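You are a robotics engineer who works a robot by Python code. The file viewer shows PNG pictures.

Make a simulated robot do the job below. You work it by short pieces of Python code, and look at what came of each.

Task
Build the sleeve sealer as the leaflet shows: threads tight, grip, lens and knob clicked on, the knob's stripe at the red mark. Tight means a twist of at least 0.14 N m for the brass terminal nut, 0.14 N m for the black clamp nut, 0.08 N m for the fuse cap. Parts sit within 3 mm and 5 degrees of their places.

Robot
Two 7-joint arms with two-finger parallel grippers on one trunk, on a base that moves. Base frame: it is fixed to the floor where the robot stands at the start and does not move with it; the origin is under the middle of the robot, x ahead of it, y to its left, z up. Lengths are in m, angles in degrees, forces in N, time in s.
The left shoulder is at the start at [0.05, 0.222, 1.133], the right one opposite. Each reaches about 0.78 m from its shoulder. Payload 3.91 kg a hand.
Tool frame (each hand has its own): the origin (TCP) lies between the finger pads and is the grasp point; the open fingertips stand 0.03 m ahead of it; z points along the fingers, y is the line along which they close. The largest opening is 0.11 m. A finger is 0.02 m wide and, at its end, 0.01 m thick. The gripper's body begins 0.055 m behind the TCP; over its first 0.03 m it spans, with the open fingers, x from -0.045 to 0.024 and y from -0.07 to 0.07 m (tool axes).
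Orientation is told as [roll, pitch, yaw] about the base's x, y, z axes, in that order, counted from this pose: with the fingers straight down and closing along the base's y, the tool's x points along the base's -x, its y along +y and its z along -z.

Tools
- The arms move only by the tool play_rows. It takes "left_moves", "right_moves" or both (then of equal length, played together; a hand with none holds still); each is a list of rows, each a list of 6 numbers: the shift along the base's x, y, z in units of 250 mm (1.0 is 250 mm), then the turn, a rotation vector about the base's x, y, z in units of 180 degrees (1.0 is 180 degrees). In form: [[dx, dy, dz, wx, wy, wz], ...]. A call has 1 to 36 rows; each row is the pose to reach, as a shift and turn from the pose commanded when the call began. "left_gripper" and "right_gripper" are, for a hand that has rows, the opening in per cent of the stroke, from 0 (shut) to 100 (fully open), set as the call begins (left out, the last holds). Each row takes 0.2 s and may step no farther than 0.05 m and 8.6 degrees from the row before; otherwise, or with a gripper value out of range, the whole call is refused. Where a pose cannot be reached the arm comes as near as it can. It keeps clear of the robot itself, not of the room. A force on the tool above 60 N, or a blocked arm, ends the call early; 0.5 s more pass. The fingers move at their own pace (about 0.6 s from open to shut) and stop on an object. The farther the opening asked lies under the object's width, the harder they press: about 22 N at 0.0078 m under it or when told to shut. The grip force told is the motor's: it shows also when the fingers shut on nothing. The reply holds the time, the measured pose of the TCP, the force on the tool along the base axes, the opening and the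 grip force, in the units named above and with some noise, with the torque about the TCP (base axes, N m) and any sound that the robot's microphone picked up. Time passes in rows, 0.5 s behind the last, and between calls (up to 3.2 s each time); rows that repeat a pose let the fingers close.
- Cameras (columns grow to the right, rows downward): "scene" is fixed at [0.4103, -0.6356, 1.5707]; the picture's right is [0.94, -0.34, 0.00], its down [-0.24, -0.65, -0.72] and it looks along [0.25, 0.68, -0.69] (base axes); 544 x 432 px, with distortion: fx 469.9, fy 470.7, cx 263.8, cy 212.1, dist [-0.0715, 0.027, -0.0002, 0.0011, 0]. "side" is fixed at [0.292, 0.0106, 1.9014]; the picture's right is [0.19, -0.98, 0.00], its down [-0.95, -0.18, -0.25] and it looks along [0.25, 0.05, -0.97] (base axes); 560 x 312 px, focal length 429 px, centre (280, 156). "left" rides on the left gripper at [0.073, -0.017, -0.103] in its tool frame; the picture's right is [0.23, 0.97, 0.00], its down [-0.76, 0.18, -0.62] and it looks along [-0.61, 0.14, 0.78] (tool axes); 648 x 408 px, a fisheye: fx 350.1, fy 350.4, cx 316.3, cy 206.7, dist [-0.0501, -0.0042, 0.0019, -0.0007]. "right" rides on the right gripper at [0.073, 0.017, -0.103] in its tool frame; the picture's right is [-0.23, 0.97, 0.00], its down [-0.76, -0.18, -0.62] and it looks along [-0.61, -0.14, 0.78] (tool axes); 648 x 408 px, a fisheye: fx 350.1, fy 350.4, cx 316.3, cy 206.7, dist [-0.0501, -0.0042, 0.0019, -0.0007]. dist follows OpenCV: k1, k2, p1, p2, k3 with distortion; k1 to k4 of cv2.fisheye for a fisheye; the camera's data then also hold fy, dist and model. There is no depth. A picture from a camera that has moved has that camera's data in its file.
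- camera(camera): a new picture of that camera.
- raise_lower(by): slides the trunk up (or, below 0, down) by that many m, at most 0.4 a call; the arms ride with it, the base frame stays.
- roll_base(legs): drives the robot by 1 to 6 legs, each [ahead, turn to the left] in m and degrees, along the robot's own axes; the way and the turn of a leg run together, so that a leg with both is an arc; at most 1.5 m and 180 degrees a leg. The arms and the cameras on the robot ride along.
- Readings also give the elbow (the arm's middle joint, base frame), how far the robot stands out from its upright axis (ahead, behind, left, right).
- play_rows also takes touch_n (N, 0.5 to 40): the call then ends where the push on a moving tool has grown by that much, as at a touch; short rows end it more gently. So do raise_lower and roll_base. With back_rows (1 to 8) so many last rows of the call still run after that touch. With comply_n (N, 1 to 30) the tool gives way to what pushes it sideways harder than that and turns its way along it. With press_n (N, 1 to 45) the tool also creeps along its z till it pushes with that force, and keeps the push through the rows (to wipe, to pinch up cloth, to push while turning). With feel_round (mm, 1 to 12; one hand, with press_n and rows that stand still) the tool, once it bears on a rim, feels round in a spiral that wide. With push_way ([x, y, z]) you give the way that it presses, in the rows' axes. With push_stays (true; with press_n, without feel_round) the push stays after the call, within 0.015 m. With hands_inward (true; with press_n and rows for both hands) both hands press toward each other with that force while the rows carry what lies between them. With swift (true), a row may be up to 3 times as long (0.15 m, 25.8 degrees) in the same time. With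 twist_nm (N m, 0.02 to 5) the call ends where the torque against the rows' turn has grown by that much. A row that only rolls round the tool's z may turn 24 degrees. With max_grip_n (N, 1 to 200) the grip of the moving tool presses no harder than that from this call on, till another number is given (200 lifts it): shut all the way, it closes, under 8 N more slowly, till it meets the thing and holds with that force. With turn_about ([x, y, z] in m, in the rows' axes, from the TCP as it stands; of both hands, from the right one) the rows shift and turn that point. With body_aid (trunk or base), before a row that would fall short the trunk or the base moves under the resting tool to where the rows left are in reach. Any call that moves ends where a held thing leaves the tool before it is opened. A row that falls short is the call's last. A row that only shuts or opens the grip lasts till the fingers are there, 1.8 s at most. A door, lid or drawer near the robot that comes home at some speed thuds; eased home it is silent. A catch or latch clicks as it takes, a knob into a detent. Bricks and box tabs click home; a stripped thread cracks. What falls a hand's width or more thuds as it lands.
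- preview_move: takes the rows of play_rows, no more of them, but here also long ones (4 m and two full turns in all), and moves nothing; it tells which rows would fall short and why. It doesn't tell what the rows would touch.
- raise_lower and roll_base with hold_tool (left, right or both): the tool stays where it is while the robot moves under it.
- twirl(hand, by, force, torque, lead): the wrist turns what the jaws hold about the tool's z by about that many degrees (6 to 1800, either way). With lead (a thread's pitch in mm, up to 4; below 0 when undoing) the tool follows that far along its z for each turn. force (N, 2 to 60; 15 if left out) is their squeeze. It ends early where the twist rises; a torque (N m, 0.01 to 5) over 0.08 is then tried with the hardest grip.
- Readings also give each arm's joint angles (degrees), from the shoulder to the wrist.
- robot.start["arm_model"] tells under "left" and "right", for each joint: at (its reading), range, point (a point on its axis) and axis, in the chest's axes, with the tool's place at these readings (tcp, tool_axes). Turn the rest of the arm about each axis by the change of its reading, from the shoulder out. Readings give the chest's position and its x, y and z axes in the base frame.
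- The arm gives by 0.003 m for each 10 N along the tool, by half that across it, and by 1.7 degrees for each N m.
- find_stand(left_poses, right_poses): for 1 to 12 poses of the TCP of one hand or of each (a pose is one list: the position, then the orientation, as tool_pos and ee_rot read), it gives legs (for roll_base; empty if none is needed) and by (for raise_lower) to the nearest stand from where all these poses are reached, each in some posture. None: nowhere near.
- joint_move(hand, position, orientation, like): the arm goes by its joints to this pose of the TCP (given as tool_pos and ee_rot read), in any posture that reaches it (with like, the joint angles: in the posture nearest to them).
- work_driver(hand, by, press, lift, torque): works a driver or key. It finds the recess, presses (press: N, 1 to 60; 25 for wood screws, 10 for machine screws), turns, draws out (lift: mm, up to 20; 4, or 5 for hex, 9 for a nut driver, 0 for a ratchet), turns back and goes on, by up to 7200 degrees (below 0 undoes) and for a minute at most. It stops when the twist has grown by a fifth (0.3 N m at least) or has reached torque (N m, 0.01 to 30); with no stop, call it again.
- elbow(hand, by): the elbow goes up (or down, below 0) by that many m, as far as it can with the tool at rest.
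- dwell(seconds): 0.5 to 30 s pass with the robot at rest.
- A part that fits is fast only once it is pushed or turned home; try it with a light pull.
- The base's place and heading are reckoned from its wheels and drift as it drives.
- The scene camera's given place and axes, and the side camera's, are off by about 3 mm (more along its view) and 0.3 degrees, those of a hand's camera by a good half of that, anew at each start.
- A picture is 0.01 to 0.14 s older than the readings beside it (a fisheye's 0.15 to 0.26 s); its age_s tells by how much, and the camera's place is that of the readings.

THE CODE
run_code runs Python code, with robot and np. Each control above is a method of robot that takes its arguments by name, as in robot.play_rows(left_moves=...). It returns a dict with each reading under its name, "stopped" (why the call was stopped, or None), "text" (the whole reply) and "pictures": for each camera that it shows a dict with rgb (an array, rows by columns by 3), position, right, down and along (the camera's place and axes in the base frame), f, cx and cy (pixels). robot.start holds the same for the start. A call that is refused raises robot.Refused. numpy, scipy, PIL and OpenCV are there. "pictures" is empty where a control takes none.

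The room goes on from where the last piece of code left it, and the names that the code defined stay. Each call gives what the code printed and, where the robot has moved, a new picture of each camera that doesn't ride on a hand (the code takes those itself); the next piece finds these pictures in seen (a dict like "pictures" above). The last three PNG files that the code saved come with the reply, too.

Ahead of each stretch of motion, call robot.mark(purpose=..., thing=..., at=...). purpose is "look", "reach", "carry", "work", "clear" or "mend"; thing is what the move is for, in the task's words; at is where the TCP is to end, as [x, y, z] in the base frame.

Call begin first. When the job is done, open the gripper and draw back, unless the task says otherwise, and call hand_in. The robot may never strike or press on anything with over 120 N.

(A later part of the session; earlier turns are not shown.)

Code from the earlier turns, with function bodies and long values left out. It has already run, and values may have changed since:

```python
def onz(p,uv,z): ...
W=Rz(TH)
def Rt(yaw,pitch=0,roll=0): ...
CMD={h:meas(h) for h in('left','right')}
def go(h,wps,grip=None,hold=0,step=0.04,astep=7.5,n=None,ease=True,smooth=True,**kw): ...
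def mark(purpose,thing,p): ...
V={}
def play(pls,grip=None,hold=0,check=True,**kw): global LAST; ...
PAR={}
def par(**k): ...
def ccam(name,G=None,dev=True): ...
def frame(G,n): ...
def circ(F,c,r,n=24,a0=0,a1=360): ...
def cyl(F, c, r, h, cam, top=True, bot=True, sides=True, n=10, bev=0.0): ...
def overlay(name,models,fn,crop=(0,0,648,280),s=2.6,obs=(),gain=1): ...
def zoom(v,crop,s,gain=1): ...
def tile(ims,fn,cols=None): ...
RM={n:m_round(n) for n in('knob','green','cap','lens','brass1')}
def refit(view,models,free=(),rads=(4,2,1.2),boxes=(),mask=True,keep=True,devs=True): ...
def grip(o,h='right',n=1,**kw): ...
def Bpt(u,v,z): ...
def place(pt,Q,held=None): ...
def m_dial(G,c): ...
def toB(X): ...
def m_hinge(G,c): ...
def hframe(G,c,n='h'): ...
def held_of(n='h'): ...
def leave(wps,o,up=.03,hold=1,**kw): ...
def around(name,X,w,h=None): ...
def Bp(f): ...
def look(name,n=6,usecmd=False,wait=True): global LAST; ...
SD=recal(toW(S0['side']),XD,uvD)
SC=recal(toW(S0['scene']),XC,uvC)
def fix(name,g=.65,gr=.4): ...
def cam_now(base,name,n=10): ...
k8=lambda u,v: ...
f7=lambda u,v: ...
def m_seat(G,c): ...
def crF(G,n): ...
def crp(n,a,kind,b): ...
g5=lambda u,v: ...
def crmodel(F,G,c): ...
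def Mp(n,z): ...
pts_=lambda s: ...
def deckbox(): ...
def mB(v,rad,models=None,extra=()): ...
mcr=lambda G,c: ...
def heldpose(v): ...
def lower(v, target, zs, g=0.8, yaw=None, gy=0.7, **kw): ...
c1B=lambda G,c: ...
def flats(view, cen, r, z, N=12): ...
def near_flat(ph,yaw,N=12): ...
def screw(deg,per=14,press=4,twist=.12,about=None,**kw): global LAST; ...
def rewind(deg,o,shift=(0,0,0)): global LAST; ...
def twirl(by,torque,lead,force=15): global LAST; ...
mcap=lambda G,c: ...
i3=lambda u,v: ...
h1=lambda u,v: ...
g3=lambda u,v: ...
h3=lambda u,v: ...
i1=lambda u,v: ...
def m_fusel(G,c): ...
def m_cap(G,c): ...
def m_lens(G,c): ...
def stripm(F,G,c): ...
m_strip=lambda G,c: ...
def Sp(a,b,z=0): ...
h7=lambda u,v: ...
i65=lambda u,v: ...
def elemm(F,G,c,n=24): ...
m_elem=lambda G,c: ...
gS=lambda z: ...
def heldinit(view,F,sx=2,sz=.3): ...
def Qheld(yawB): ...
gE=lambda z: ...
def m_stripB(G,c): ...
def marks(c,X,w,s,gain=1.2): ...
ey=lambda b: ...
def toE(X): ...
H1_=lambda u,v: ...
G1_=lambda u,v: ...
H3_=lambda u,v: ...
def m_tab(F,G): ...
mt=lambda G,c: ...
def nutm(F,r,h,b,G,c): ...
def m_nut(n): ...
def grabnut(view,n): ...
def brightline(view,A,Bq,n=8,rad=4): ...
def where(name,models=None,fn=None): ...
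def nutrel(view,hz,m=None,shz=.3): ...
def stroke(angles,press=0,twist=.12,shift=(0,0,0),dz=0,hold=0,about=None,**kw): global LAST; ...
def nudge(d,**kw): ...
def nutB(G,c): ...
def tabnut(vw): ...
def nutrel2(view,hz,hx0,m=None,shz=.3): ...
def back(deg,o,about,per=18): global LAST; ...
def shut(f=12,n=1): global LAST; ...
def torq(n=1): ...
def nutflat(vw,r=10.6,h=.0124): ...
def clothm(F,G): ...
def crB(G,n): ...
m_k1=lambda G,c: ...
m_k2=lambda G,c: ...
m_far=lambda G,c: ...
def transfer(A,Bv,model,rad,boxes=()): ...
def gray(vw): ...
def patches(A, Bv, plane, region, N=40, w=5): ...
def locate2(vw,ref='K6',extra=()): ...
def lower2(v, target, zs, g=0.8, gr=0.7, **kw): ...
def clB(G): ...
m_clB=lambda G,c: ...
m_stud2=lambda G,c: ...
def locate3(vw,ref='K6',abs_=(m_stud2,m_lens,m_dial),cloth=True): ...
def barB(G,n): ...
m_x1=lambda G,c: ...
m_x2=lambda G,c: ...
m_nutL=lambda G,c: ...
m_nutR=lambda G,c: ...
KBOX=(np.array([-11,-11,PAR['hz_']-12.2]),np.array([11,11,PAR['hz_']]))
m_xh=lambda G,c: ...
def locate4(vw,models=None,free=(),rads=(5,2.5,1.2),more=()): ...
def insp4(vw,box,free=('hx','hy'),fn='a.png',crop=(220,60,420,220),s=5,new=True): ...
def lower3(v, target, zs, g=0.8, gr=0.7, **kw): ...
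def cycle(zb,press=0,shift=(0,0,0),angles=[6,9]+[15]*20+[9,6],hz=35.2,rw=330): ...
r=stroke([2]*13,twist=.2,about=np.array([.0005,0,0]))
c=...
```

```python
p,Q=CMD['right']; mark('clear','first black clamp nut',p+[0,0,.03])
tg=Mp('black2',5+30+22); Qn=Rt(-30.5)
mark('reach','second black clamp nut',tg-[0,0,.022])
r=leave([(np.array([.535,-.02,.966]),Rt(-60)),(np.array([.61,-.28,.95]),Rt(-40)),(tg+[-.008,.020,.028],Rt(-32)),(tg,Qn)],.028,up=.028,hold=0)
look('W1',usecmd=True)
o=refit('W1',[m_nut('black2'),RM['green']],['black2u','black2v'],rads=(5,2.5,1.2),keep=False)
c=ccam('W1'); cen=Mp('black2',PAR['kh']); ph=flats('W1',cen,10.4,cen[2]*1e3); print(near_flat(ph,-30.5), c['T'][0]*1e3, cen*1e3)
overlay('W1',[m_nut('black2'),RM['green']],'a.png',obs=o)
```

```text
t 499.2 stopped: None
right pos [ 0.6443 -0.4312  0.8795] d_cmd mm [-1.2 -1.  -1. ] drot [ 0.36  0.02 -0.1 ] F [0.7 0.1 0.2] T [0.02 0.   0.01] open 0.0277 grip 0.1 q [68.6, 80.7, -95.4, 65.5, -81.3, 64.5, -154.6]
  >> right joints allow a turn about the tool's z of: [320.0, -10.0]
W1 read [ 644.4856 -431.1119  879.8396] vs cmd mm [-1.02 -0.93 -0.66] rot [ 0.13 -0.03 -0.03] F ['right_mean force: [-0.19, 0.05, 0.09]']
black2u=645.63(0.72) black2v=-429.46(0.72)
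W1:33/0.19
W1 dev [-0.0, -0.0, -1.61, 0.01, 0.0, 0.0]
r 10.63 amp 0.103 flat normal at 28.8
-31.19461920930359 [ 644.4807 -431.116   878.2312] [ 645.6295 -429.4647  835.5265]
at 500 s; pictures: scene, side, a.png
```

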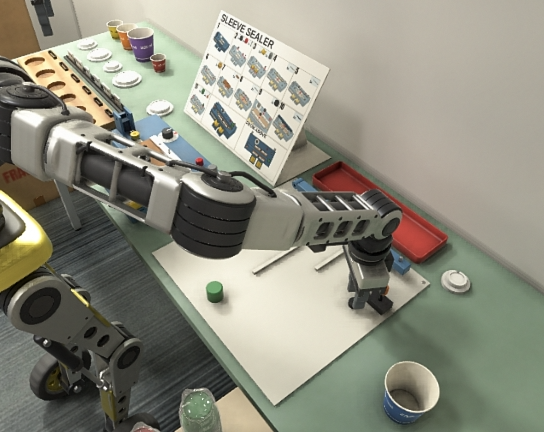

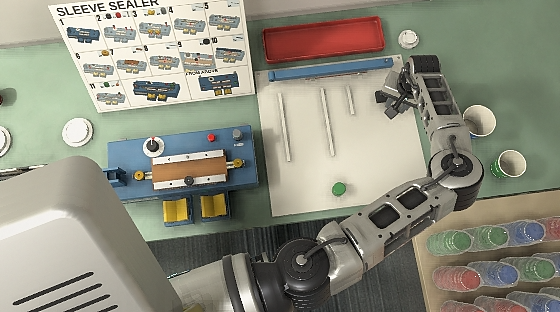

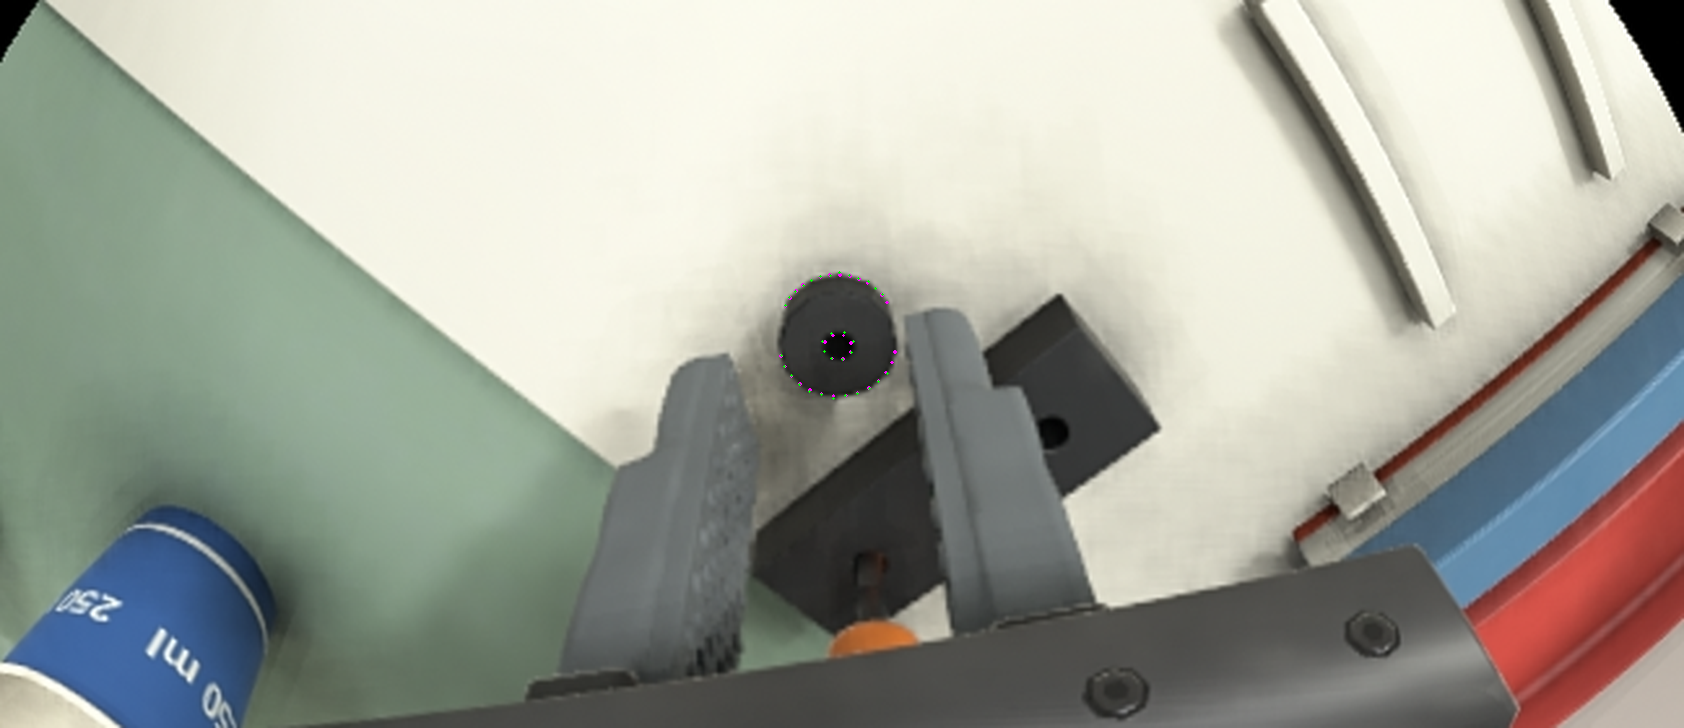

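```python
fix('W1',.6,.4); p,Q=CMD['right']; c=ccam('W1'); e=np.array([PAR['black2u'],PAR['black2v']])*1e-3-c['T'][0][:2]; Qn=Rt(-31); d=np.r_[e*.85,0]-Qn@np.array([.0003,0,0]); print(d)
r=play({'right':[(p+d-[0,0,dz],Qn) for dz in (.008,.015,.019,.0205)]},touch_n=3)
r=grip(0,max_grip_n=200)
assert abs(r['right_opening']-.0207)<.0012
look('W2',usecmd=True); PAR['W2.z']=-.8
mh,o2=grabnut('W2','black2'); im1=overlay('W2',[mh],None,(220,60,420,220),4,obs=o2,gain=1.5); im1.save('b.png')
fix('W2',.4,0); HELD=held_of()
p,Q=CMD['right']; Qn=Rt(62); tgt=place(Bpt(30,0,35),Qn)
mark('carry','second black clamp nut',tgt[0])
r=go('right',[(p+[-0.001,0.001,.03],Q),(np.array([.62,-.31,.94]),Rt(-18)),(np.array([.57,-.07,.972]),Rt(25)),(tgt[0]+[.001,-.035,.014],Rt(55)),tgt])
KBOX=(np.array([-11,-11,PAR['hz_']-12.2]),np.array([11,11,PAR['hz_']]))
m_kn1=lambda G,c:nutm((Bpt(-30,0,19.8)*1e3,np.eye(3)),G['kr'],G['kh'],G['kb'],G,c)
m_stud3=lambda G,c: cyl(frame(G,'B'),(30,0,20),G['ssr'],G['ssh']-20,c,bev=.8,n=6,bot=False)
ABS=[m_k1,m_k2,m_far,m_stud3,m_lens,m_cap,m_fusel,m_dial,m_nutL,m_nutR,m_hinge,m_xh]
insp4('W3',KBOX,crop=(0,0,648,300),s=2.6)
```

```text
fix W1 [ 644.4807 -431.116   878.2312] vs cmd mm [-1.03 -0.94 -2.27] rot [ 0.14 -0.03 -0.03]
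[0.0012 0.0012 0.    ]
t 501.0 stopped: None
right pos [ 0.646  -0.4293  0.8598] d_cmd mm [-0.2  0.2  1.2] drot [0.27 0.07 0.4 ] F [-0.1  0.   0.1] T [-0.03 -0.01  0.01] open 0.0277 grip 0.0 q [66.0, 78.6, -96.0, 63.2, -80.0, 61.6, -155.2]
  >> right joints allow a turn about the tool's z of: [320.0, -10.0]
t 501.6 stopped: None
right pos [ 0.646  -0.4293  0.8598] d_cmd mm [-0.2  0.2  1.2] drot [0.27 0.07 0.4 ] F [0.4 0.1 0.4] T [ 0.05  0.02 -0.02] open 0.0206 grip 21.9 q [66.0, 78.6, -96.0, 63.2, -80.0, 61.6, -155.2]
  >> left_mean force: [-0.1, -0.1, 0.13]
  >> right_mean force: [-0.02, 0.17, -0.31]
  >> right joints allow a turn about the tool's z of: [320.0, -10.0]
W2 read [ 646.0928 -429.8161  858.9805] vs cmd mm [-0.03 -0.32  0.34] rot [0.18 0.01 0.28] F ['right_mean force: [0.07, -0.13, 0.1]']
expected [ 0.52 -0.02 34.68]
hx=-0.10(0.13) hy=0.12(0.08) hz_=34.47(0.23)
W2:26/0.24
fix W2 [ 646.0928 -429.8161  858.1805] vs cmd mm [-0.03 -0.32 -0.46] rot [0.18 0.01 0.28]
t 506.1 stopped: None
right pos [0.5615 0.1067 0.9496] d_cmd mm [-0.6  1.4  1. ] drot [-0.22  0.01  0.2 ] F [ 0.  -0.6 -0.4] T [ 0.    0.04 -0.01] open 0.0207 grip 22.0 q [79.8, 27.4, -92.9, 107.0, -101.0, 85.7, -150.0]
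  >> right joints allow a turn about the tool's z of: [330.0, -20.0]
W3 read [561.2817 106.5626 950.1189] vs cmd mm [-0.83  1.28  1.49] rot [-0.1  -0.09  0.15] F ['right_mean force: [-0.39, -0.04, -0.58]']

W3:13/0.07  W3:16/0.11  W3:29/0.31  W3:27/0.41  W3:14/0.17  W3:11/0.18  W3:20/0.28
W3 dev [0.13, -0.37, 0.12, -0.15, -0.08, 0.07] sd [0.08, 0.1, 0.08, 0.06, 0.06, 0.03] tcp B [29.37  0.77 71.08]
hx=0.70(0.10) hy=-0.05(0.11)
W3:12/0.54
held in B [29.18 -0.02 36.61]
at 507 s; pictures: scene, side, b.png, a.png
```

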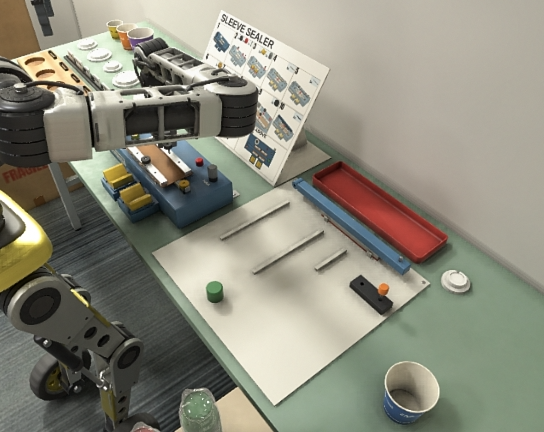

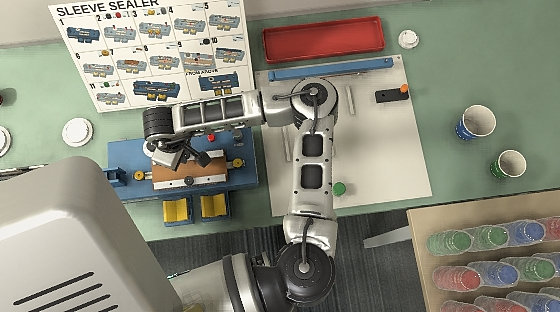

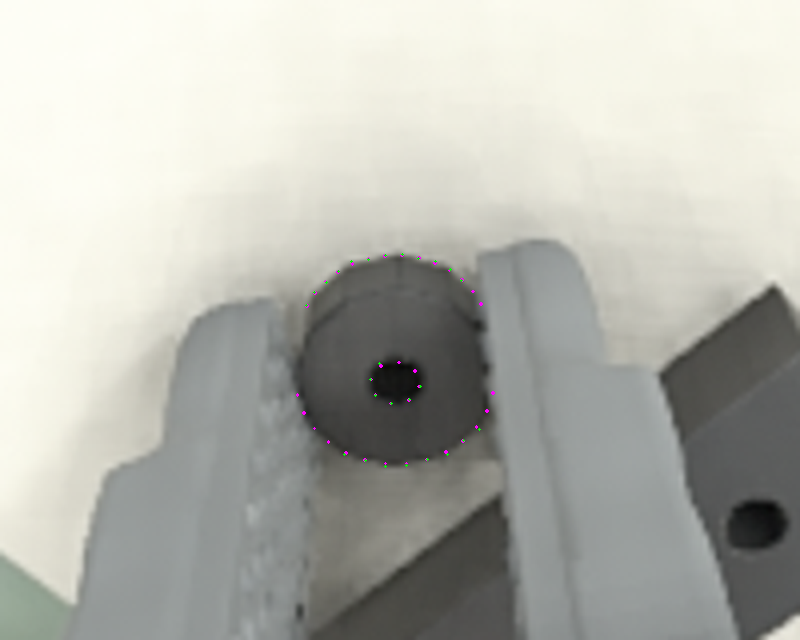

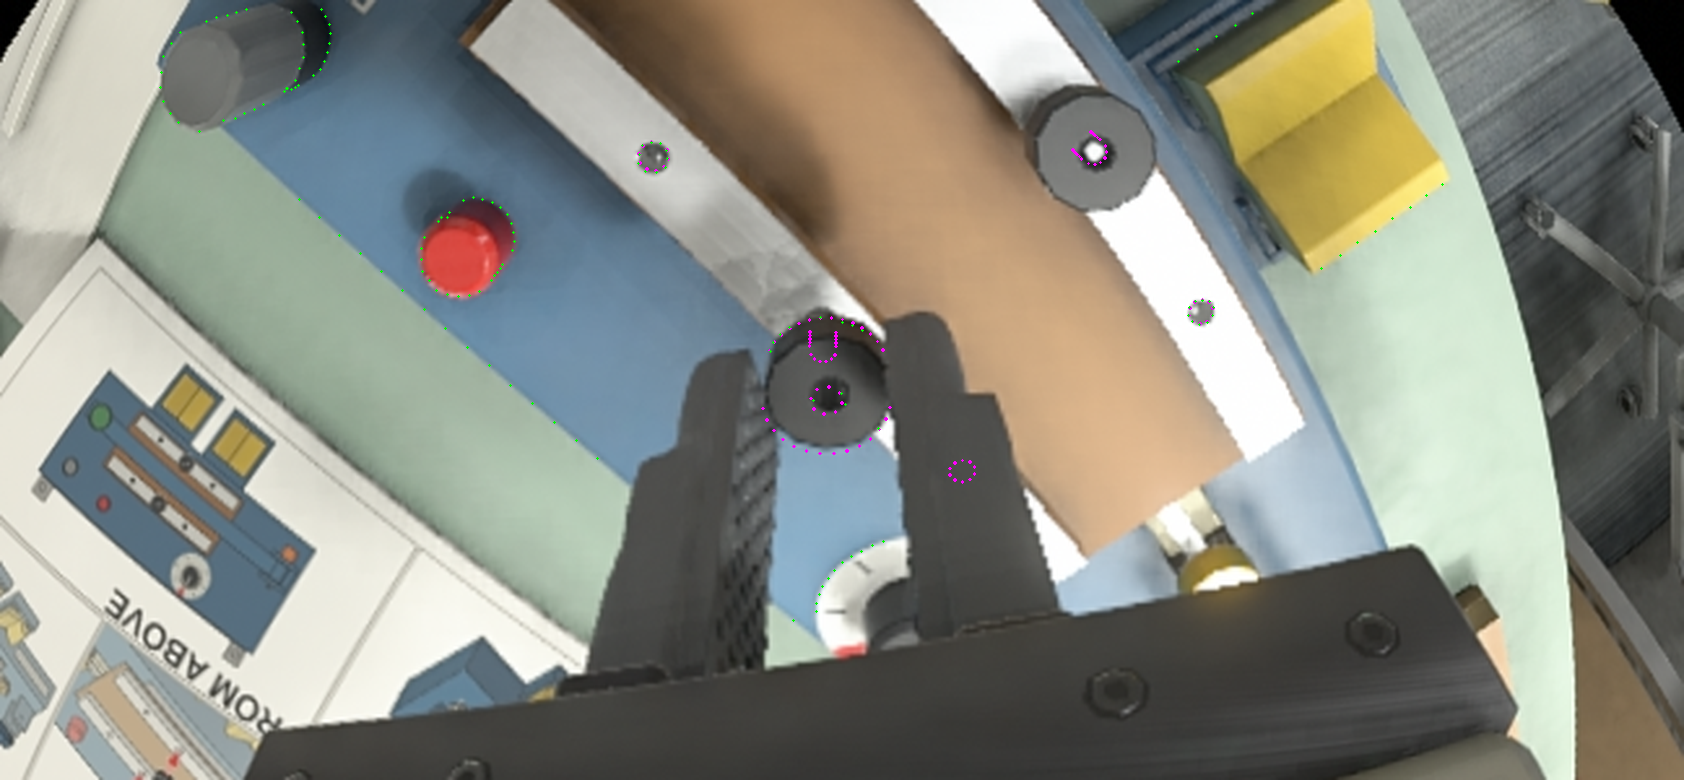

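```python
par(hx=(0,2),hy=(0,1),hz_=(37,2),hra=(0,.1),hrb=(0,4),hrc=(0,.1))
o2=refit('W3',[mh],['hx','hy','hz_','hrb'],rads=(4,2.5,1.2),mask=1,keep=False,devs=False)
p,Q=ccam('W3')['T']; print('held in B',toB(p+Q@held_of()).round(2))
tile([zoom(ccam(vw),(280,110,360,190),6,2) for vw in ['T3','W2','W3']]+[overlay('W3',[mh,m_stud3],None,(280,110,360,190),6,obs=o2,gain=2)],'a.png',cols=4)
```

```text
hx=0.87(0.37) hy=0.37(0.10) hz_=35.96(0.51) hrb=2.54(1.64)
W3:24/0.27
held in B [28.73  0.02 35.11]
at 507 s; pictures: a.png
```

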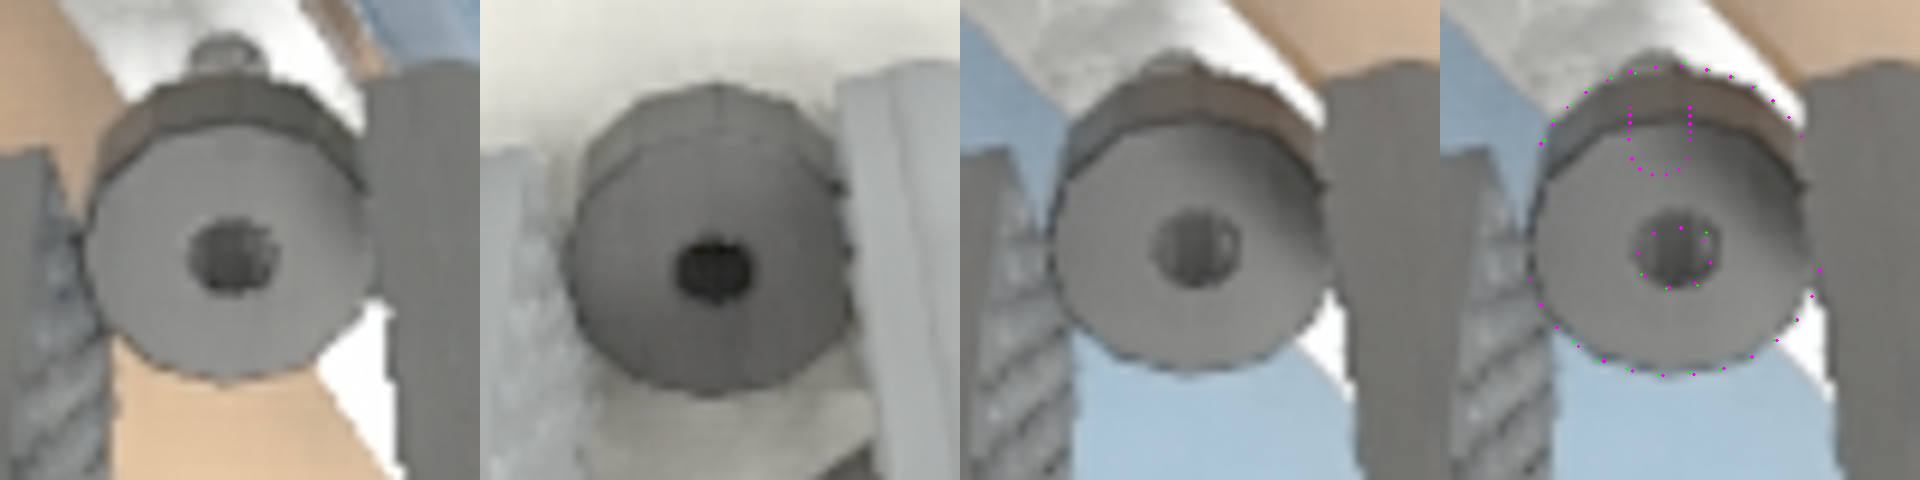

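```python
def nutfull(G,c):
    F=hframe(G,c); d=F[1].T@(c['position']*1e3-F[0]); az=np.degrees(np.arctan2(d[1],d[0]))
    return [circ(F,(0,0,12.0),G['ra'],24,az+110,az+250),circ(F,(0,0,12.0),G['rb'],16,az-50,az+50),circ(F,(0,0,2.7),G['rc'],16,az-50,az+50)]
def darkline(vw,A):
    pass
# edges along the picture's middle column, three views
for vw in ['T3','T4','T5','W2','W3']:
    g=np.asarray(V[vw]['rgb'],float).mean(2); col=g[112:186,314:324].mean(1); dcol=np.gradient(col)
    from scipy.interpolate import CubicSpline
    cs=CubicSpline(np.arange(112,186),col); y=np.arange(113,184,.05); v_=cs(y); dv_=cs(y,1)
    a=(y<129); y1=y[a][np.argmin(dv_[a])]; b_=(y>125)&(y<137); y2=y[b_][np.argmax(dv_[b_])]; c_=(y>165); y3=y[c_][np.argmax(dv_[c_])]
    row=g[148:160,285:355].mean(0)
    print(vw,round(y1,2),round(y2,2),round(y3,2),'band',round(y2-y1,2),'top',round(y3-y2,2))
tile([zoom(ccam(vw),(292,114,346,184),8,2.2) for vw in ['T4','W2','W3']],'a.png')
```

```text
T3 114.95 130.65 173.35 band 15.7 top 42.7
T4 121.0 130.65 173.35 band 9.65 top 42.7
T5 121.35 130.65 173.35 band 9.3 top 42.7
W2 123.4 126.65 176.35 band 3.25 top 49.7
W3 118.6 130.6 171.65 band 12.0 top 41.05
at 507 s; pictures: a.png
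```

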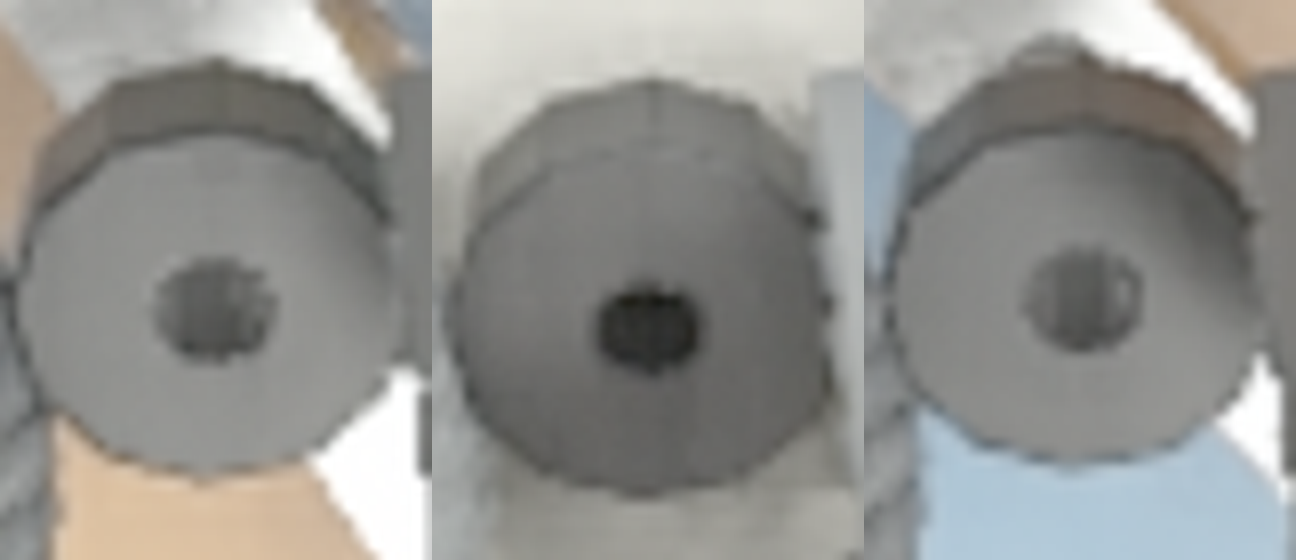

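```python
par(hx=(0,1),hy=(0.1,.3),hz_=(37.0,.25),hra=(0,.1),hrb=(0,.1),hrc=(0,.1))
o2=refit('W3',[mh],['hx','hy','hz_'],rads=(2.5,1.2),mask=1,keep=False,devs=False)
p,Q=ccam('W3')['T']; print('held in B',toB(p+Q@held_of()).round(2))
KBOX=(np.array([-11,-11,PAR['hz_']-12.2]),np.array([11,11,PAR['hz_']]))
fix('W3',.8,.6)
r=lower3('W3',(30,0),[33,32],touch_n=1.5)
insp4('W4',KBOX)
```

```text
hx=0.09(0.13) hy=0.24(0.08) hz_=36.89(0.22)
W3:25/0.33
held in B [29.22  0.64 34.19]
fix W3 [561.413  106.1925 950.2399] vs cmd mm [-0.7   0.91  1.61] rot [-0.25 -0.17  0.22]
shift [ 0.63 -0.52] rot [0.18 0.12 0.  ]
t 507.4 stopped: None
right pos [0.5632 0.1067 0.9481] d_cmd mm [0.9 1.3 0.4] drot [-0.16 -0.06 -0.03] F [-0.1  0.3 -0.5] T [-0.01  0.01 -0.01] open 0.0207 grip 22.5 q [79.5, 27.5, -93.1, 106.8, -101.2, 85.4, -150.1]
  >> right joints allow a turn about the tool's z of: [330.0, -20.0]
held (by readings) in B [29.94  0.01 31.68]
W4 read [563.2583 106.1543 948.0935] vs cmd mm [1.   0.77 0.37] rot [-0.17 -0.11  0.01] F ['right_mean force: [-0.49, -0.01, 0.29]']

W4:13/0.15  W4:15/0.16  W4:29/0.32  W4:27/0.29  W4:14/0.17  W4:10/0.08  W4:19/0.28
W4 dev [-0.74, -0.71, -0.63, -0.12, 0.01, 0.03] sd [0.08, 0.1, 0.08, 0.06, 0.06, 0.03] tcp B [30.47  0.02 68.3 ]
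hx=0.12(0.05) hy=0.25(0.08)
W4:25/0.30
held in B [30.25 -0.13 31.42]
at 508 s; pictures: scene, side, a.png
```

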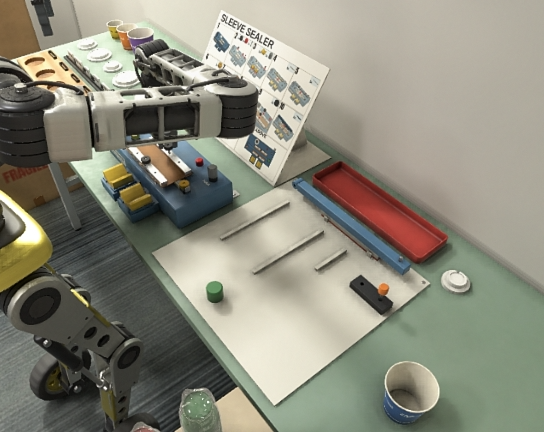

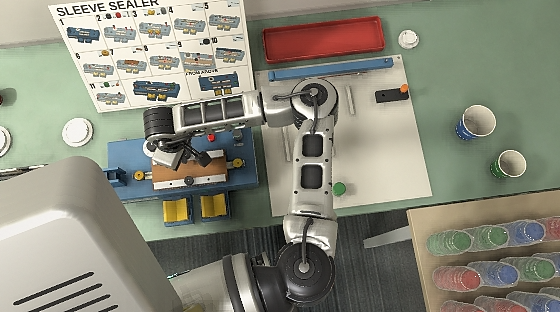

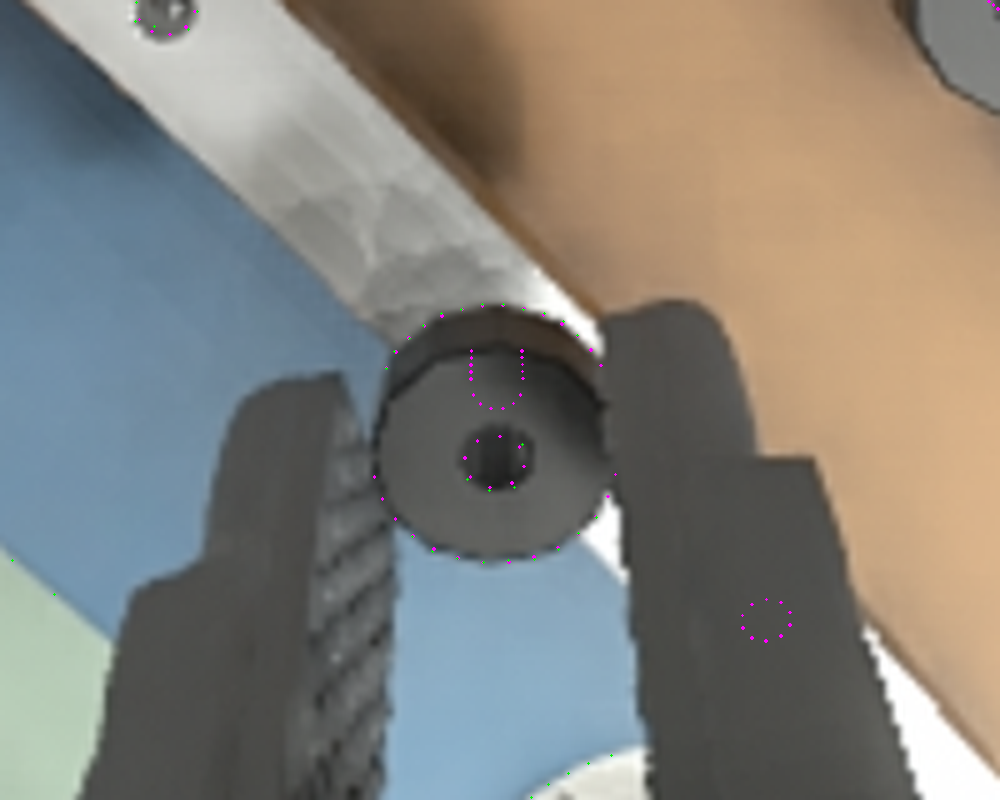

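```python
p,Q=CMD['right']; mark('work','second black clamp nut',p-[0,0,.008])
r=play({'right':[(p+[-.00015,.0001,0],Q)]*10},check=False,press_n=3)
insp4('W5',KBOX,fn=None)
```

```text
t 510.1 stopped: None
right pos [0.5611 0.1066 0.9399] d_cmd mm [-1.   1.1 -7.8] drot [-0.16 -0.06 -0.03] F [ 0.7 -0.1  2.9] T [-0.04  0.05 -0.01] open 0.0207 grip 22.5 q [78.8, 27.4, -93.6, 106.5, -102.0, 84.7, -150.2]
  >> left_mean force: [-0.07, 0.1, 0.08]
  >> right_mean force: [0.11, -0.31, 1.27]
  >> right joints allow a turn about the tool's z of: [330.0, -20.0]
   synced [0.5608 0.1061 0.9402]
W5 read [560.8488 106.1085 940.2023] vs cmd mm [ 0.01  0.01 -0.04] rot [ 0.01 -0.01  0.  ] F ['right_mean force: [0.08, -0.9, 2.55]']

W5:14/0.08  W5:15/0.08  W5:29/0.31  W5:30/0.42  W5:19/0.10  W5:8/0.14  W5:20/0.21
W5 dev [1.0, -1.27, 0.19, -0.03, -0.07, 0.02] sd [0.08, 0.09, 0.07, 0.06, 0.06, 0.03] tcp B [29.79 -0.58 61.23]
hx=0.19(0.05) hy=0.20(0.07)
W5:26/0.25
held in B [29.61 -0.77 24.34]
at 511 s; pictures: scene, side
```

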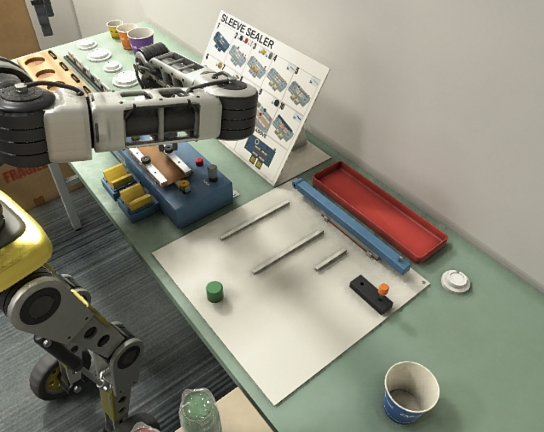

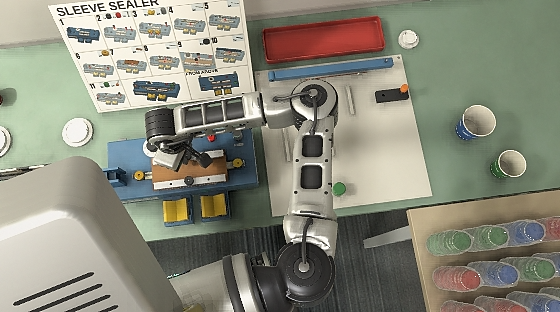

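```python
r=stroke([5,10]+[15]*20+[8],press=3,twist=.12,shift=(0,-.0001,0),about=(-.0002,0,.037))
insp4('W6',KBOX,fn=None)
if not r['stopped']:
    r=cycle(22.6,press=2.5,shift=(0,0,-.0005))
    insp4('W7',KBOX)
```

```text
t 515.7 stopped: None
right pos [0.5633 0.1063 0.9405] d_cmd mm [0. 0. 0.] drot [0. 0. 0.] F [-0.   0.9  3.1] T [-0.01  0.07  0.01] open 0.0207 grip 21.7 q [51.2, 22.0, -61.5, 106.5, -122.6, 108.9, 162.6]
  >> right joints allow a turn about the tool's z of: [10.0, -340.0]
yaw 62.1 -> 99.2 sank mm -0.6 tcp B [30.55  0.3  60.88]
W6 read [562.5845 105.5111 940.1389] vs cmd mm [-0.01 -0.21  0.09] rot [-0.08  0.   -0.2 ] F ['right_mean force: [-0.58, -0.07, 2.95]']

W6:19/0.21  W6:16/0.32  W6:20/0.16  W6:20/0.25  W6:29/0.39
W6 dev [-0.4, -0.79, -0.45, -0.13, 0.27, 0.06] sd [0.08, 0.08, 0.09, 0.07, 0.05, 0.03] tcp B [30.13 -0.7  60.53]
hx=0.26(0.06) hy=0.06(0.08)
W6:23/0.30
held in B [29.93 -1.06 23.64]
t 520.4 stopped: None
right pos [0.5619 0.1044 0.9384] d_cmd mm [0. 0. 0.] drot [0. 0. 0.] F [-0.6 -0.5 -0.9] T [-0.02  0.01  0.02] open 0.0265 grip 0.2 q [81.2, 27.7, -96.7, 106.6, -100.7, 81.6, -157.2]
  >> right joints allow a turn about the tool's z of: [340.0, -10.0]
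U5 read [562.1135 104.8971 938.5149] vs cmd mm [-0.28  0.33 -0.03] rot [-0.01 -0.07 -0.21] F ['right_mean force: [-0.13, 0.24, 0.22]']
tcp [30.06 -0.53 59.35]
hx=-0.08(0.17) hy=0.80(0.07) hz_=36.24(0.30)
U5:33/0.34
nut axis from TCP (work, mm) [-0.69  0.63] nut by readings in B [29.37  0.11 23.12]
t 521.6 stopped: None
right pos [0.562  0.105  0.9387] d_cmd mm [-0.  -0.1  1.2] drot [-0.05 -0.09 -0.35] F [ 0.4 -0.8  3. ] T [-0.06 -0.   -0.01] open 0.0209 grip 12.4 q [81.1, 27.6, -96.7, 106.7, -100.8, 81.7, -156.8]
  >> right joints allow a turn about the tool's z of: [340.0, -10.0]
t 526.8 stopped: None
right pos [0.562  0.1063 0.937 ] d_cmd mm [0. 0. 0.] drot [0. 0. 0.] F [-1.8 -2.8 -0.3] T [-0.    0.05  0.03] open 0.0209 grip 12.2 q [54.6, 23.4, -65.9, 106.1, -119.4, 105.6, 164.6]
  >> right joints allow a turn about the tool's z of: [10.0, -340.0]
yaw 69.0 -> 99.0 sank mm 1.7 tcp B [29.53  0.46 58.1 ]
W7 read [561.5703 105.8594 937.2469] vs cmd mm [-0.01 -0.02 -0.02] rot [-0.01 -0.03 -0.11] F ['right_mean force: [-0.9, -3.06, 1.05]']

W7:20/0.32  W7:16/0.19  W7:20/0.16  W7:22/0.20  W7:30/0.37
W7 dev [0.65, -0.81, -0.02, -0.08, 0.09, 0.15] sd [0.08, 0.07, 0.09, 0.06, 0.05, 0.03] tcp B [30.17 -0.38 58.06]
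hx=-0.04(0.06) hy=0.17(0.10)
W7:24/0.40
held in B [29.78 -0.55 21.83]
at 527 s; pictures: scene, side, a.png
```

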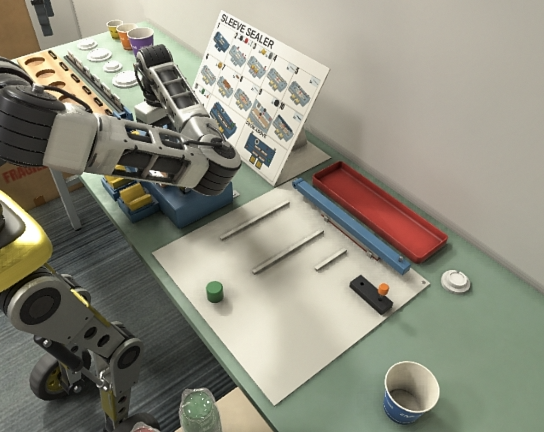

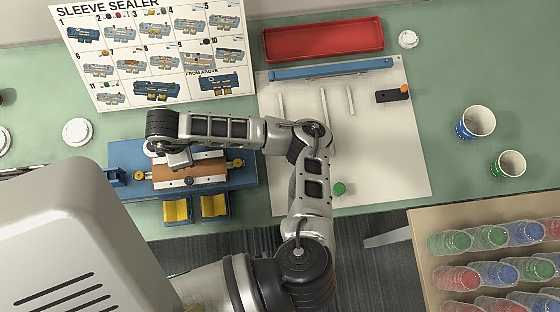

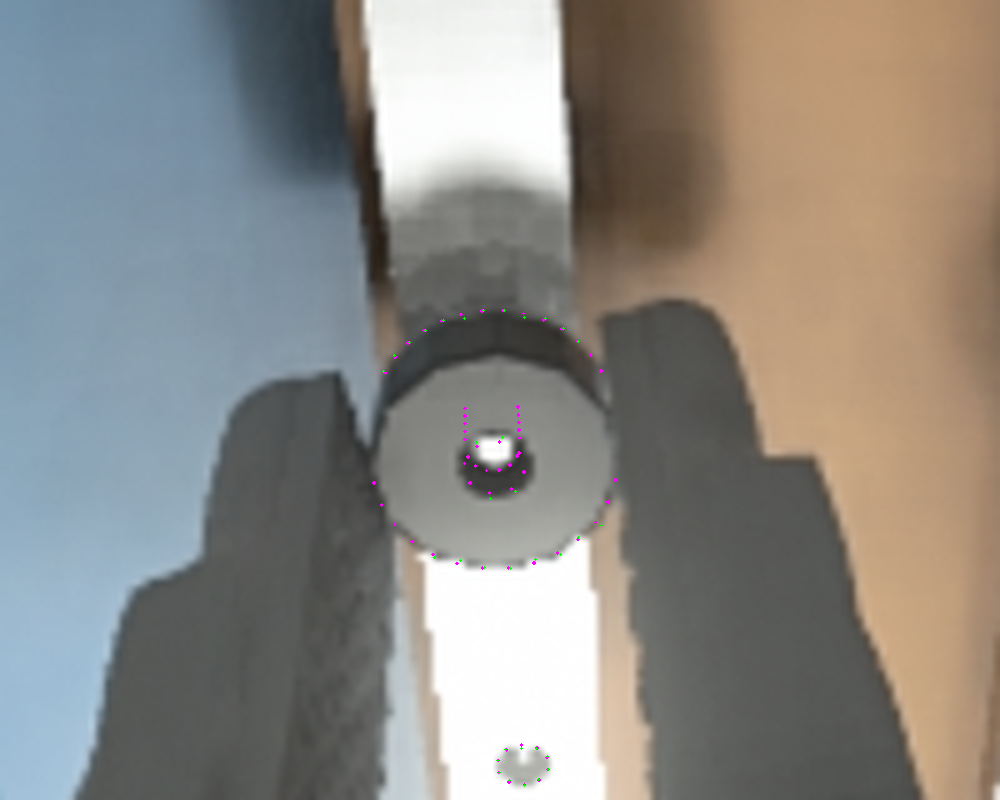

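```python
for k,zb in enumerate((21.6,20.9,20.2,19.8)):
    r=cycle(zb,hz=35.0,shift=(0,-.0003,0) if k==0 else (0,0,0),angles=[6,9]+[15]*20+[9,6] if k<2 else [6]+[13]*6+[9]*8+[13]*13)
    if r['stopped']: break
insp4('W8',KBOX)
```

```text
t 531.4 stopped: None
right pos [0.5616 0.1067 0.9365] d_cmd mm [0. 0. 0.] drot [0. 0. 0.] F [-1.   0.5 -0.2] T [-0.02  0.02 -0.01] open 0.0269 grip 0.0 q [80.6, 27.4, -96.3, 106.4, -101.1, 82.1, -157.2]
  >> right joints allow a turn about the tool's z of: [340.0, -10.0]
U6 read [562.0238 107.3102 936.1103] vs cmd mm [ 0.44  1.74 -0.31] rot [-0.05  0.16 -0.26] F ['right_mean force: [0.27, -0.03, -0.3]']
tcp [29.99  1.89 56.95]
hx=0.85(0.16) hy=-0.10(0.06) hz_=35.12(0.29)
U6:34/0.25
nut axis from TCP (work, mm) [-0.24 -0.72] nut by readings in B [29.74  1.17 21.82]
t 532.6 stopped: None
right pos [0.5619 0.1066 0.9365] d_cmd mm [0.3 1.3 0.3] drot [ 0.    0.12 -0.48] F [ 0.  -0.2 -0.7] T [0.01 0.01 0.02] open 0.021 grip 11.9 q [80.6, 27.4, -96.3, 106.4, -101.2, 82.1, -156.9]
  >> right joints allow a turn about the tool's z of: [340.0, -10.0]
t 537.8 stopped: None
right pos [0.5627 0.1048 0.9367] d_cmd mm [0. 0. 0.] drot [0. 0. 0.] F [-2.7  1.2  0. ] T [ 0.09 -0.01  0.01] open 0.021 grip 12.3 q [54.5, 23.6, -66.0, 106.1, -119.3, 105.0, 164.5]
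  >> right joints allow a turn about the tool's z of: [10.0, -340.0]
yaw 69.0 -> 99.0 sank mm -0.2 tcp B [29.93 -0.16 57.21]
t 541.9 stopped: None
right pos [0.563  0.1048 0.9355] d_cmd mm [0. 0. 0.] drot [0. 0. 0.] F [ 0.5  0.8 -0.1] T [-0.01 -0.03 -0.01] open 0.0267 grip 0.0 q [80.5, 27.6, -96.4, 106.5, -101.1, 81.8, -157.4]
  >> right joints allow a turn about the tool's z of: [340.0, -10.0]
U7 read [562.9361 105.0351 935.3944] vs cmd mm [0.62 0.15 0.03] rot [ 0.02 -0.05 -0.23] F ['right_mean force: [0.19, 0.13, -0.05]']
tcp [30.88 -0.39 56.23]
hx=0.29(0.16) hy=0.30(0.06) hz_=35.03(0.29)
U7:33/0.30
nut axis from TCP (work, mm) [-0.42  0.1 ] nut by readings in B [30.46 -0.29 21.2 ]
t 543.1 stopped: None
right pos [0.5629 0.1049 0.9354] d_cmd mm [ 0.7 -0.2  0.3] drot [ 0.08  0.03 -0.25] F [-0.1 -0.2  0.5] T [-0.03 -0.01  0.02] open 0.021 grip 13.0 q [80.5, 27.6, -96.3, 106.5, -101.1, 81.8, -157.2]
  >> right joints allow a turn about the tool's z of: [340.0, -10.0]
t 548.3 stopped: None
right pos [0.5623 0.1048 0.9357] d_cmd mm [0. 0. 0.] drot [0. 0. 0.] F [-0.2  0.5 -0.3] T [-0.01  0.03 -0.01] open 0.0209 grip 12.8 q [55.2, 24.1, -66.8, 106.4, -118.8, 104.3, 164.9]
  >> right joints allow a turn about the tool's z of: [10.0, -340.0]
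yaw 69.2 -> 99.1 sank mm -0.3 tcp B [29.93 -0.4  56.48]
t 552.4 stopped: None
right pos [0.5636 0.106  0.9346] d_cmd mm [0. 0. 0.] drot [0. 0. 0.] F [-0.3 -0.7  0. ] T [-0.01  0.03 -0.03] open 0.0273 grip 0.0 q [80.8, 27.3, -96.7, 106.2, -100.9, 81.9, -157.5]
  >> right joints allow a turn about the tool's z of: [340.0, -10.0]
U8 read [563.2766 105.5441 934.625 ] vs cmd mm [0.55 0.06 0.45] rot [-0.   -0.09 -0.39] F ['right_mean force: [-0.26, -0.13, -0.35]']
tcp [31.23  0.11 55.46]
hx=0.49(0.16) hy=0.55(0.07) hz_=34.81(0.29)
U8:35/0.30
nut axis from TCP (work, mm) [-0.71 -0.24] nut by readings in B [30.52 -0.12 20.65]
t 553.5 stopped: None
right pos [0.5635 0.1064 0.9349] d_cmd mm [1.1 0.8 0.9] drot [-0.01 -0.03 -0.43] F [-0.7 -0.1  0. ] T [0.03 0.01 0.03] open 0.0207 grip 13.0 q [80.7, 27.2, -96.6, 106.1, -100.9, 81.9, -157.3]
  >> right joints allow a turn about the tool's z of: [340.0, -10.0]
t 557.2 stopped: stopped in row 13 (right hand): the torque grew by the amount asked; the commanded pose is now the measured one
right pos [0.5634 0.1058 0.9346] d_cmd mm [0. 0. 0.] drot [0. 0. 0.] F [0.4 0.6 0. ] T [-0.05  0.03  0.04] open 0.0206 grip 12.5 q [73.7, 27.6, -88.4, 106.4, -105.6, 88.4, -27.4]
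  >> right joints allow a turn about the tool's z of: [210.0, -140.0]
  >> stopped in row 13 (right hand): the torque grew by the amount asked; the commanded pose is now the measured one
yaw 69.2 -> -61.7 sank mm 0.3 tcp B [30.18  0.08 55.47]
W8 read [562.227  105.5032 934.5928] vs cmd mm [-0.   -0.01 -0.05] rot [-0. -0. -0.] F ['right_mean force: [-0.53, 0.03, -0.16]']

W8:12/0.27  W8:14/0.19  W8:18/0.08  W8:5/0.33  W8:19/0.15  W8:30/0.47
W8 dev [-0.21, -0.9, 0.0, -0.09, 0.0, -0.12] sd [0.08, 0.07, 0.08, 0.07, 0.06, 0.03] tcp B [29.96 -0.82 55.43]
hx=0.73(0.05) hy=0.13(0.08)
W8:26/0.34
held in B [29.8  -0.2  20.62]
at 558 s; pictures: scene, side, a.png
```

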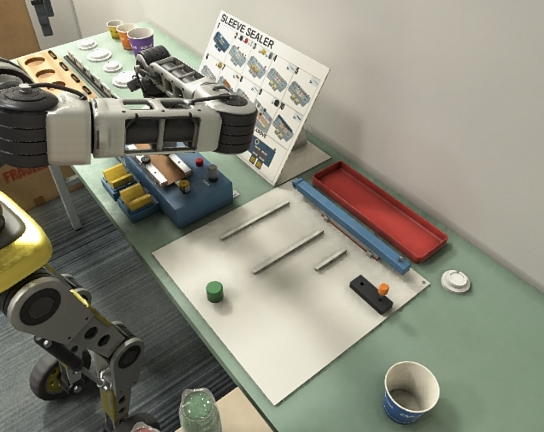

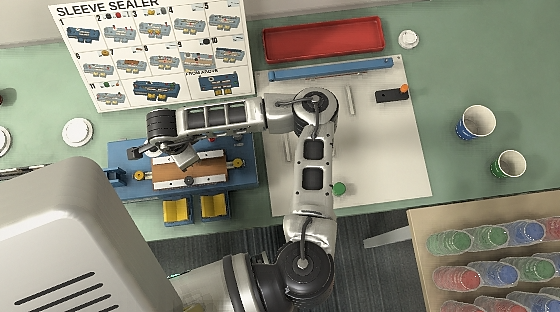

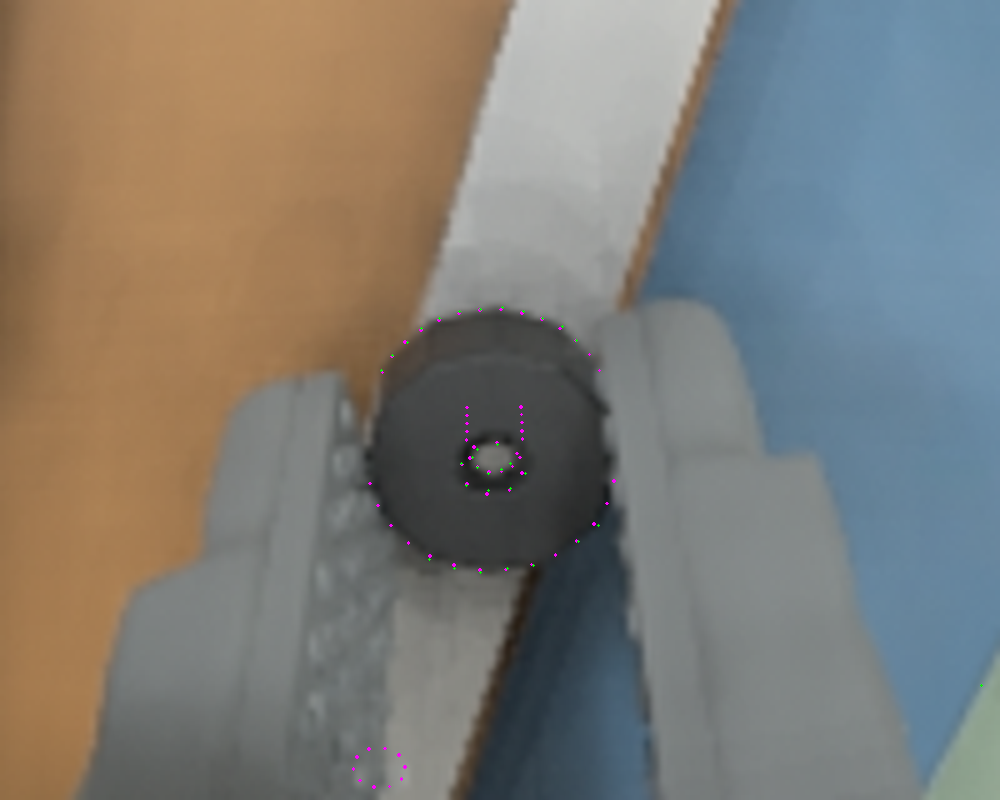

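```python
r=shut(200,2); print('baseline T',np.round(W.T@np.array(r['right_wrist_torque']),2))
r=stroke([2]*13,twist=.2,about=np.array([.0002,0,0]))
look('W9')
tile([zoom(ccam(vw),(285,115,353,183),7,2) for vw in ['W8','W9']],'a.png')
```

```text
shut t 558.1 open 0.0207 grip 21.6 F [-0.7 -0.1  0.7]
baseline T [ 0.05 -0.07  0.  ]
t 562.1 stopped: stopped in row 9 (right hand): the torque grew by the amount asked; the commanded pose is now the measured one
right pos [0.5633 0.106  0.9346] d_cmd mm [0. 0. 0.] drot [0. 0. 0.] F [-0.3 -0.  -0.9] T [ 0.02 -0.04 -0.07] open 0.0207 grip 21.5 q [72.5, 27.5, -87.0, 106.3, -106.3, 89.4, -11.5]
  >> right joints allow a turn about the tool's z of: [190.0, -160.0]
  >> stopped in row 9 (right hand): the torque grew by the amount asked; the commanded pose is now the measured one
yaw -61.8 -> -78.0 sank mm 0.0 tcp B [30.35 -0.12 55.94]
W9 read [562.4163 105.3092 935.1124] vs cmd mm [ 0.01 -0.    0.01] rot [-0.06 -0.02  0.03] F ['right_mean force: [-0.11, -0.65, -0.15]']
at 563 s; pictures: scene, side, a.png
```

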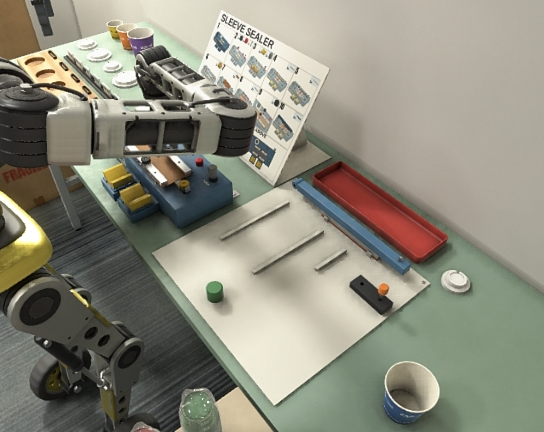

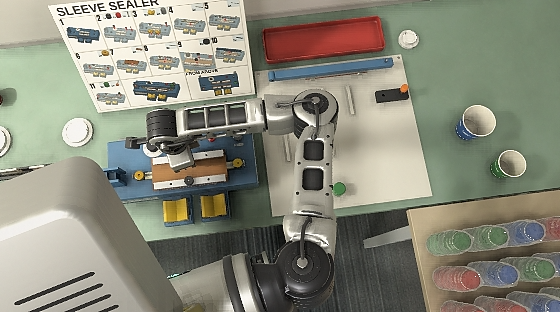

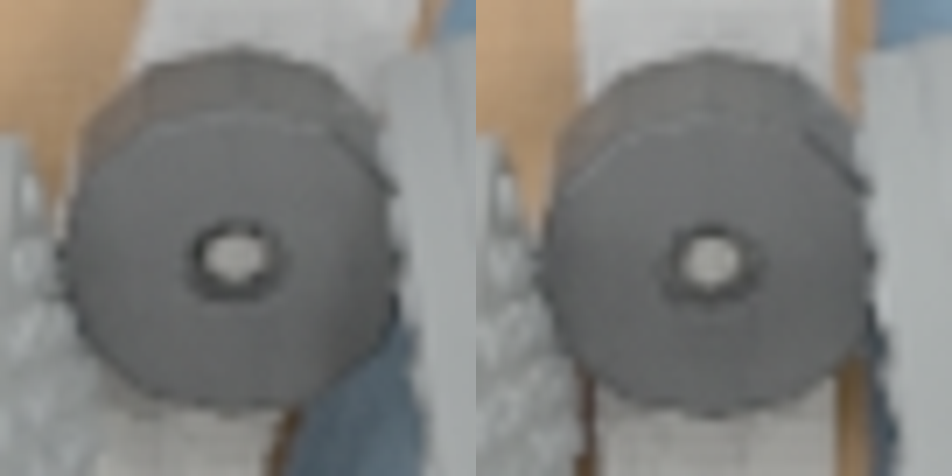

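```python
ims=[zoom(ccam(vw),(0,0,648,300),1.3,1.1) for vw in ['I3','G1','H1','J1','J2','K4','K5','J3']]
tile(ims,'a.png',cols=2)
sc=cam_now(SC,'scene'); sd_=cam_now(SD,'side')
zoom(sc,(280,160,450,320),8,1.1).save('b.png'); zoom(sd_,(255,45,425,125),9,1.1).save('c.png')
```

```text
at 563 s; pictures: a.png, b.png, c.png
```

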